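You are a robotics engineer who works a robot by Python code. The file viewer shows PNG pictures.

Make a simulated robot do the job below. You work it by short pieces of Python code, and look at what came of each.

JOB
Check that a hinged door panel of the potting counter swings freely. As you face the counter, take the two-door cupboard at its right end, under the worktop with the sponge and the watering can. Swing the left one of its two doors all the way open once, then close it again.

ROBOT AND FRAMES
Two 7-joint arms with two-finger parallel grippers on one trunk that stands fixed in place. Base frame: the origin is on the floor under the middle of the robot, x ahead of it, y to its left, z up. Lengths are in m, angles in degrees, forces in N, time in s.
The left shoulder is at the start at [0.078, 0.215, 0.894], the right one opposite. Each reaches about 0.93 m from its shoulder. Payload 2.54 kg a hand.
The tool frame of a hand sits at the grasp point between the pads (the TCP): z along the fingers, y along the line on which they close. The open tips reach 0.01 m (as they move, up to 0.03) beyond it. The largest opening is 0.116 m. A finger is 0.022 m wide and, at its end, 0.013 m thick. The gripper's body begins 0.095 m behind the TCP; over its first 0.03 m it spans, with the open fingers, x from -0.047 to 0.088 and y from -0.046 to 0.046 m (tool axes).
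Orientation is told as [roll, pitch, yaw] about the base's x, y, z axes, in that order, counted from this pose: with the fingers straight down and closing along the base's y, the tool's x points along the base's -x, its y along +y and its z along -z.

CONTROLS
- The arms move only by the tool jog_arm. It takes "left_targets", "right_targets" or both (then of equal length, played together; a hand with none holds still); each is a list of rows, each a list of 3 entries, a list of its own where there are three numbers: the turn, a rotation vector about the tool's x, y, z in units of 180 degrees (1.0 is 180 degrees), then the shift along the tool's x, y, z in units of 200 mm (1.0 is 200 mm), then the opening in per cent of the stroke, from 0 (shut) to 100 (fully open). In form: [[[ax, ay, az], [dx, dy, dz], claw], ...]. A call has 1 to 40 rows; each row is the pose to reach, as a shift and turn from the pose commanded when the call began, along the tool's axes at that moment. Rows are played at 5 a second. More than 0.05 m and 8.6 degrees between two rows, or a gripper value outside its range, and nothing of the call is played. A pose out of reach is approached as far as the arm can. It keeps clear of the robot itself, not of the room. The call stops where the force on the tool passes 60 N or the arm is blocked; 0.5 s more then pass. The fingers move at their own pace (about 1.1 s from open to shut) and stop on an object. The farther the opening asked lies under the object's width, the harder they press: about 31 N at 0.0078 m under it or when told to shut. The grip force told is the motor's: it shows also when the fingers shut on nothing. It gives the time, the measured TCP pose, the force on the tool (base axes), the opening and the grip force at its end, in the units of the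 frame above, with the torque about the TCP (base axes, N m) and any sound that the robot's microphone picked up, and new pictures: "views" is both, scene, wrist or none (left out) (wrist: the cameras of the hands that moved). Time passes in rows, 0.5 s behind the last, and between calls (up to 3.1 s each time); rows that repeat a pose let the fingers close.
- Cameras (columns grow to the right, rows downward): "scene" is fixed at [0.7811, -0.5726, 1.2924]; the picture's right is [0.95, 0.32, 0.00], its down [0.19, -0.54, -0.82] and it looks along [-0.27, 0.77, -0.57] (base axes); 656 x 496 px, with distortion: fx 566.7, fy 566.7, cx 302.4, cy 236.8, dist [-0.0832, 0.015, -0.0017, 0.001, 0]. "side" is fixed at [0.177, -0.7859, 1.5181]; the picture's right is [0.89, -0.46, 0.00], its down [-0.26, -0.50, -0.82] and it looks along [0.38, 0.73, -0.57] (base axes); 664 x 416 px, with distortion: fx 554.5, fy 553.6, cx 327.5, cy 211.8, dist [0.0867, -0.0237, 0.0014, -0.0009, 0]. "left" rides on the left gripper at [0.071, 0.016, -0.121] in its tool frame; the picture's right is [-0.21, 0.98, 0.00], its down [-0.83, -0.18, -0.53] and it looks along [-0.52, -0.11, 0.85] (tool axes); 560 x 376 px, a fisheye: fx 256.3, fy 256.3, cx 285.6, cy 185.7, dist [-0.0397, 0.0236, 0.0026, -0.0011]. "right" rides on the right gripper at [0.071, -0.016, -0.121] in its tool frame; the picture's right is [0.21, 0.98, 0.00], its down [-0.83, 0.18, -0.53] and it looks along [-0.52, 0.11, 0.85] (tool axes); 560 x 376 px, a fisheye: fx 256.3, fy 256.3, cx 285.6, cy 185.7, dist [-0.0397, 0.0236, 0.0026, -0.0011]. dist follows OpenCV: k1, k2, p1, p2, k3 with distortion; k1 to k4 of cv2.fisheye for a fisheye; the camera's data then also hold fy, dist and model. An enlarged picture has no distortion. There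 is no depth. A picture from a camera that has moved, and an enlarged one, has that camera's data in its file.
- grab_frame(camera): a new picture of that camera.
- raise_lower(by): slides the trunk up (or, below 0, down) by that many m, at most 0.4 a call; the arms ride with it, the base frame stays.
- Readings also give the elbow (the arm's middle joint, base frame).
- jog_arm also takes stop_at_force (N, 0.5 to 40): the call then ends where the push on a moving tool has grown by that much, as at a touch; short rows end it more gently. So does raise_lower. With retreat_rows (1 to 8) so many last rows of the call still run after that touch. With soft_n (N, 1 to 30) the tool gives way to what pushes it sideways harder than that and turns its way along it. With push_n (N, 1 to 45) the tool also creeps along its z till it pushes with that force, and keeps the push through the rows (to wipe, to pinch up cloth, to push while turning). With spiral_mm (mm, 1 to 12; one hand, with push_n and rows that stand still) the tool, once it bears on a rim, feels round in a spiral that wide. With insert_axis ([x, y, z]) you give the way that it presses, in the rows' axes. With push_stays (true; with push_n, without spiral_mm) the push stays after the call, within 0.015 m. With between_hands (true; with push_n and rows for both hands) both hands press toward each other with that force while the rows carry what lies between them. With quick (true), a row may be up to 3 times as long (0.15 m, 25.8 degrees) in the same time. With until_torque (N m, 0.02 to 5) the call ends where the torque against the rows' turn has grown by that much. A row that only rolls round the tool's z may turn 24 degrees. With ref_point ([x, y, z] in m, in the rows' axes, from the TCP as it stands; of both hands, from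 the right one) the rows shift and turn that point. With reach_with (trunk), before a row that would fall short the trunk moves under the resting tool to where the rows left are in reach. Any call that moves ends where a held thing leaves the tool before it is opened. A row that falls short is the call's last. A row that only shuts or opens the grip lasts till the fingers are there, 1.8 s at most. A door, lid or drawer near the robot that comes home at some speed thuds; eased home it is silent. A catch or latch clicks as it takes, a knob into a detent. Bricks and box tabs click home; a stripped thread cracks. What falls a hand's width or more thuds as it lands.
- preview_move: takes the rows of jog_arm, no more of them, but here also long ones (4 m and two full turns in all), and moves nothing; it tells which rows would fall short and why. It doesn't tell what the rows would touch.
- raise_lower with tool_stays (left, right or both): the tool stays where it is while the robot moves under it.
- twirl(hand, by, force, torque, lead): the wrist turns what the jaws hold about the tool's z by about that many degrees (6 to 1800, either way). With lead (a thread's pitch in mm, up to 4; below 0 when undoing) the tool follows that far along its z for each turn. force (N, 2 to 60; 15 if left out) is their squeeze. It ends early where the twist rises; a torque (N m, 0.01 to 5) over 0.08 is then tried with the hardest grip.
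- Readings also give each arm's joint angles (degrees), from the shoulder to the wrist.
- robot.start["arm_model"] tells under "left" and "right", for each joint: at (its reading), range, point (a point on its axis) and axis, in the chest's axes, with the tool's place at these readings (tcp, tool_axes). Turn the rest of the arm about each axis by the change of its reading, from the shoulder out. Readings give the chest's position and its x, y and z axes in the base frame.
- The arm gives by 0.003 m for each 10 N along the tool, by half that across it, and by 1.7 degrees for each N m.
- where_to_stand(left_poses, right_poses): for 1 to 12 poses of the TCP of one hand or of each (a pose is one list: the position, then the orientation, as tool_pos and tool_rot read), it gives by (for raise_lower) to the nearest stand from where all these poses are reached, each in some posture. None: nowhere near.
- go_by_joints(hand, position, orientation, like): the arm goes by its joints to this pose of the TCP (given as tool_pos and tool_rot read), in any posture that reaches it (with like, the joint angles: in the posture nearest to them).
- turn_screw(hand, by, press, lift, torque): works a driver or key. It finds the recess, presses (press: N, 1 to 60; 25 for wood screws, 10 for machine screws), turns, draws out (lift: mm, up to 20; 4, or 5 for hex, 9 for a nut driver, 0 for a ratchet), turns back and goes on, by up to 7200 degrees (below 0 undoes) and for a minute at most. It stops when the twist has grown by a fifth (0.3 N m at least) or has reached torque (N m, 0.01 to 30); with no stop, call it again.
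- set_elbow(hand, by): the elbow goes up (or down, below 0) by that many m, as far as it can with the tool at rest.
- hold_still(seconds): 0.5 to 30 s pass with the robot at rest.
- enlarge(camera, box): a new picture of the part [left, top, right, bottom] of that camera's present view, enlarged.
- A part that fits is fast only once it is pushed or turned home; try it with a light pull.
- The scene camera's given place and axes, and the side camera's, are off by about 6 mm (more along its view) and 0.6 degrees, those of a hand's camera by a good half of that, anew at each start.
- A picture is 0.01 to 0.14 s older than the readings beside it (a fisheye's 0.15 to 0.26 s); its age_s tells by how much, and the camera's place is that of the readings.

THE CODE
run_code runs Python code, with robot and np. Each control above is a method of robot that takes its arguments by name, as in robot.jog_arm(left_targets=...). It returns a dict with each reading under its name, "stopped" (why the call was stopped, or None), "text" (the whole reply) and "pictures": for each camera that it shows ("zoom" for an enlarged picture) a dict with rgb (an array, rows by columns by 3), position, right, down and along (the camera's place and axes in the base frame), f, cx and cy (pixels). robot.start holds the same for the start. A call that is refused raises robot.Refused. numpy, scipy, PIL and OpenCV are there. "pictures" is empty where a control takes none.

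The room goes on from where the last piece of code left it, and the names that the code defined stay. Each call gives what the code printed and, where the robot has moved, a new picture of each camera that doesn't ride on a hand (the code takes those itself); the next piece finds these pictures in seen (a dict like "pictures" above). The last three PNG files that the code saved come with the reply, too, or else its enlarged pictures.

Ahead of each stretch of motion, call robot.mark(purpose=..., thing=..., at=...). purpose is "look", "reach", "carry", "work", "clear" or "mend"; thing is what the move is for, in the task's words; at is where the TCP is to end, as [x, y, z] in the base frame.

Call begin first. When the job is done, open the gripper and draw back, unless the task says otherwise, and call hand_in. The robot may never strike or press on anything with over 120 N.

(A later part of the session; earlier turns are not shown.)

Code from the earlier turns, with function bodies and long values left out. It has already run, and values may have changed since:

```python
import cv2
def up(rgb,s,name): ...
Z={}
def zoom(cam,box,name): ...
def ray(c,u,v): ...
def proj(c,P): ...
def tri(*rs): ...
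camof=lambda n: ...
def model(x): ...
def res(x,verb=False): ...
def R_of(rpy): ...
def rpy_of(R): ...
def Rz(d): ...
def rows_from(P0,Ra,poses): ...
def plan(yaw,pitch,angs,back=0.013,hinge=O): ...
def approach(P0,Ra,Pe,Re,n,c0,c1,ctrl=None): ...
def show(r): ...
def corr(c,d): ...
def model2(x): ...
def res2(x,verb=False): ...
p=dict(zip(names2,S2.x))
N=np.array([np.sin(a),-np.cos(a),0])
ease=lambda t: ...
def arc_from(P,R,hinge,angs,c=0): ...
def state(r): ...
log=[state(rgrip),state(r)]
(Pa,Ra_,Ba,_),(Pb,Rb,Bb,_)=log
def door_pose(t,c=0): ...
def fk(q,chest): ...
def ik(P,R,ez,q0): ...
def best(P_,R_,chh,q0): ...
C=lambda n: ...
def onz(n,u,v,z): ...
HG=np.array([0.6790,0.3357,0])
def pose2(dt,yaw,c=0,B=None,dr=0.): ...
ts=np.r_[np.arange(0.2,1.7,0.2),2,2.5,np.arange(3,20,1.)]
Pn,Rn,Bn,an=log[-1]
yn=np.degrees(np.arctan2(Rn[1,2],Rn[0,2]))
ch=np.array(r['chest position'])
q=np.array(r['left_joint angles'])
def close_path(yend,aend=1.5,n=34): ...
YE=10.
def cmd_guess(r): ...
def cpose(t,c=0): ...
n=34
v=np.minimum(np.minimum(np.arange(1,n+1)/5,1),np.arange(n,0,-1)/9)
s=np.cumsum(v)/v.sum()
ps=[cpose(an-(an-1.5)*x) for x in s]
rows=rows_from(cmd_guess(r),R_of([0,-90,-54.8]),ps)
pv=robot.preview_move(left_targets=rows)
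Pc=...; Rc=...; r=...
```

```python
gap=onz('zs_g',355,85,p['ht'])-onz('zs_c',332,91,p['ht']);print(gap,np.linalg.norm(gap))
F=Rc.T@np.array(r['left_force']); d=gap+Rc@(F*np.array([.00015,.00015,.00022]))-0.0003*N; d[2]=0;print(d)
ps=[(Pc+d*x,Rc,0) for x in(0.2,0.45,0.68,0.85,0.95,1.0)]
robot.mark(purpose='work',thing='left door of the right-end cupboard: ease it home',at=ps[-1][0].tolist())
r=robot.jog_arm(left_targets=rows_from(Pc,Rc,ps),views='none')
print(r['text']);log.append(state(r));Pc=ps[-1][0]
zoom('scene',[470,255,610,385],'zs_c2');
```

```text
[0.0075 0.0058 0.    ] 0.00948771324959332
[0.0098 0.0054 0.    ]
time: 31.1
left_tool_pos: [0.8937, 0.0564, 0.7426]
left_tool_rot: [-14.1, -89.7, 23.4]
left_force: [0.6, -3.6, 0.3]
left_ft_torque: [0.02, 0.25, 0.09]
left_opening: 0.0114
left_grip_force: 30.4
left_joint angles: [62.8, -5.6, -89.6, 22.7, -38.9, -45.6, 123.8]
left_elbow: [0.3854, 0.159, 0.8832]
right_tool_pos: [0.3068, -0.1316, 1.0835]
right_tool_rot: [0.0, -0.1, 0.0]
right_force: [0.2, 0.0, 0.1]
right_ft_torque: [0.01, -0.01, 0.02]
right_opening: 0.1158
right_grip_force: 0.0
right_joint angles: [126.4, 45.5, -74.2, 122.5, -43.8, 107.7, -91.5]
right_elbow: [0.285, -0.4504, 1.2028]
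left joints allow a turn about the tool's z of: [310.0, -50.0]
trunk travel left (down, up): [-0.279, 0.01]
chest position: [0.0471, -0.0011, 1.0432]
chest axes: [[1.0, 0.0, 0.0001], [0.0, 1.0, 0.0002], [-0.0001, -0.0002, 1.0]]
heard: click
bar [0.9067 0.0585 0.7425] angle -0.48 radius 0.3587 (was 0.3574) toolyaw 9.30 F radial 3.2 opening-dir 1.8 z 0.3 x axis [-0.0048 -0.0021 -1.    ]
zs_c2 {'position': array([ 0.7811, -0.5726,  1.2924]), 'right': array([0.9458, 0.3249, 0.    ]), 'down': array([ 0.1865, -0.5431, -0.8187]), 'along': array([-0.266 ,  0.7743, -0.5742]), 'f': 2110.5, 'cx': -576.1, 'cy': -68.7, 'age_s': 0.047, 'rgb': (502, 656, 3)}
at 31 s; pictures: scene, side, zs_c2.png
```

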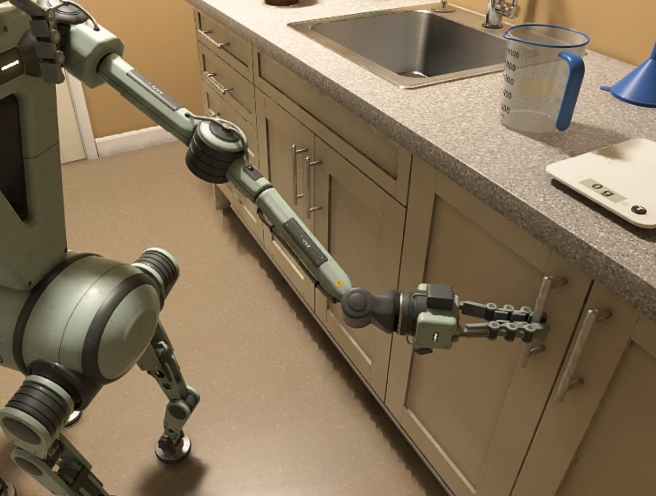

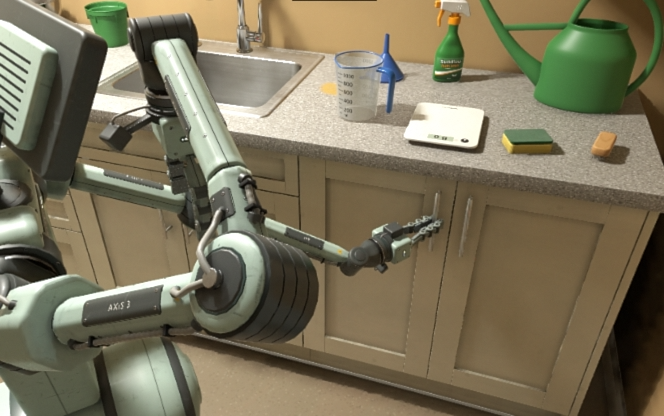

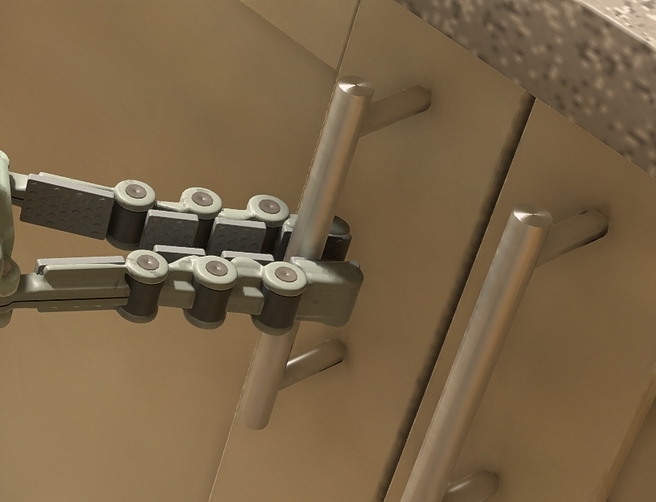

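```python
zz=Rc[:,2]
ps=[(Pc,Rc,26)]+[(Pc-b*zz+N*0.25*max(0,b-0.05),Rc,c) for b,c in[(0.008,26),(0.025,26),(0.05,26),(0.08,45),(0.11,65),(0.135,85),(0.152,100),(0.16,100)]]
robot.mark(purpose='clear',thing='handle of the left door of the right-end cupboard',at=ps[-1][0].tolist())
r=robot.jog_arm(left_targets=rows_from(Pc,Rc,ps),views='wrist')
print(r['text'])
zoom('scene',[490,255,630,415],'zs_end');zoom('side',[405,170,505,270],'zd_end')
for a_,b_ in(('zs_h','zs_end'),('zd_h','zd_end')):
    g=lambda n:cv2.cvtColor(Z[n]['rgb'],cv2.COLOR_RGB2GRAY).astype(np.float32)[40:360,170:370]
    print(a_,cv2.phaseCorrelate(g(a_),g(b_),cv2.createHanningWindow((200,320),cv2.CV_32F)))
```

```text
time: 33.7
left_tool_pos: [0.7154, 0.0152, 0.744]
left_tool_rot: [-9.2, -89.6, 18.6]
left_force: [0.6, -1.0, -0.5]
left_ft_torque: [0.0, 0.02, -0.05]
left_opening: 0.1157
left_grip_force: 0.1
left_joint angles: [54.6, 13.5, -91.2, 79.2, -35.3, -80.0, 105.1]
left_elbow: [0.3602, 0.2793, 0.8438]
right_tool_pos: [0.3068, -0.1314, 1.0835]
right_tool_rot: [0.0, -0.1, 0.0]
right_force: [0.7, 0.5, 0.2]
right_ft_torque: [0.01, -0.01, -0.03]
right_opening: 0.1158
right_grip_force: 0.1
right_joint angles: [126.4, 45.5, -74.2, 122.5, -43.8, 107.7, -91.5]
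right_elbow: [0.285, -0.4504, 1.2028]
left joints allow a turn about the tool's z of: [310.0, -90.0]
trunk travel left (down, up): [-0.279, 0.01]
chest position: [0.0471, -0.0009, 1.0432]
chest axes: [[1.0, 0.0, 0.0], [0.0, 1.0, 0.0], [0.0, 0.0, 1.0]]
zs_end {'position': array([ 0.7811, -0.5726,  1.2924]), 'right': array([0.9458, 0.3249, 0.    ]), 'down': array([ 0.1865, -0.5431, -0.8187]), 'along': array([-0.266 ,  0.7743, -0.5742]), 'f': 1705.5, 'cx': -467.3, 'cy': -55.8, 'age_s': 0.025, 'rgb': (502, 656, 3)}
zd_end {'position': array([ 0.177 , -0.7859,  1.5181]), 'right': array([ 0.8893, -0.4574,  0.    ]), 'down': array([-0.2594, -0.5044, -0.8236]), 'along': array([ 0.3767,  0.7324, -0.5672]), 'f': 2302.5, 'cx': -194.4, 'cy': 173.6, 'age_s': 0.021, 'rgb': (415, 664, 3)}
zs_h ((0.027053609313739457, 0.024748926171582752), 0.9252417521476746)
zd_h ((-0.018571659956606368, -0.020940696110073986), 0.9320190527439117)
at 34 s; pictures: scene, side, zs_end.png, zd_end.png
```

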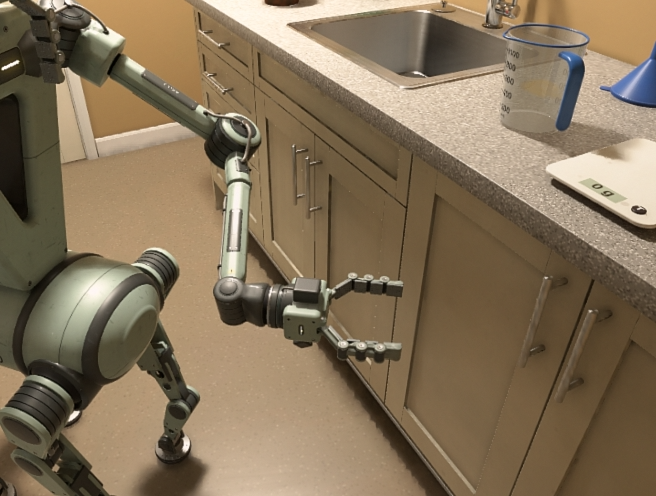

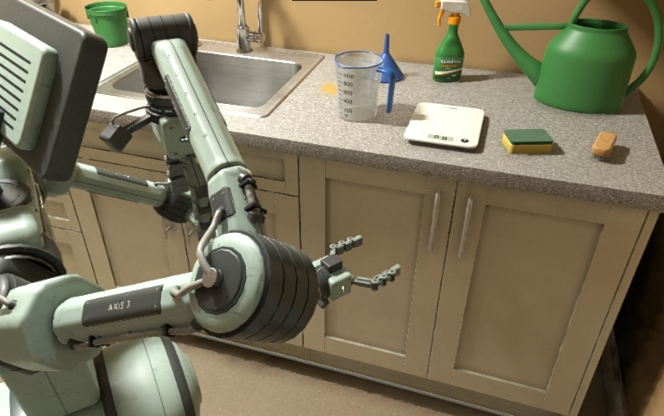

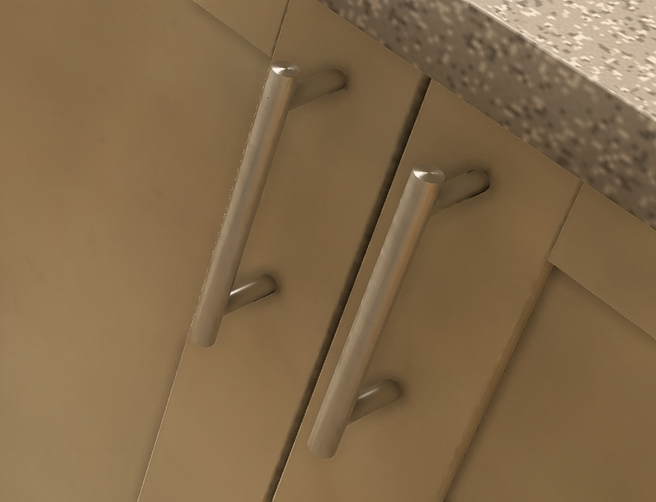

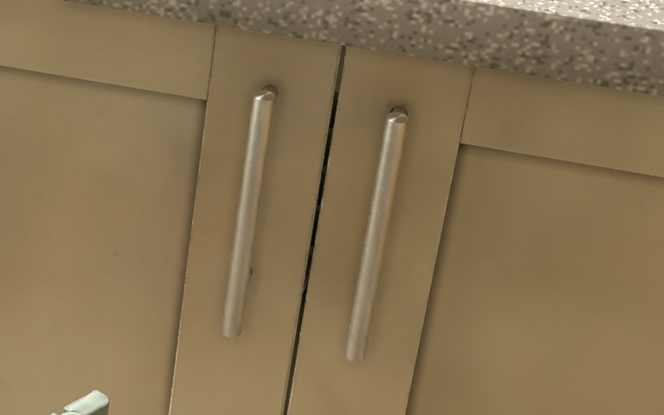

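Request:
hand_in()

```text
Handed in.
```

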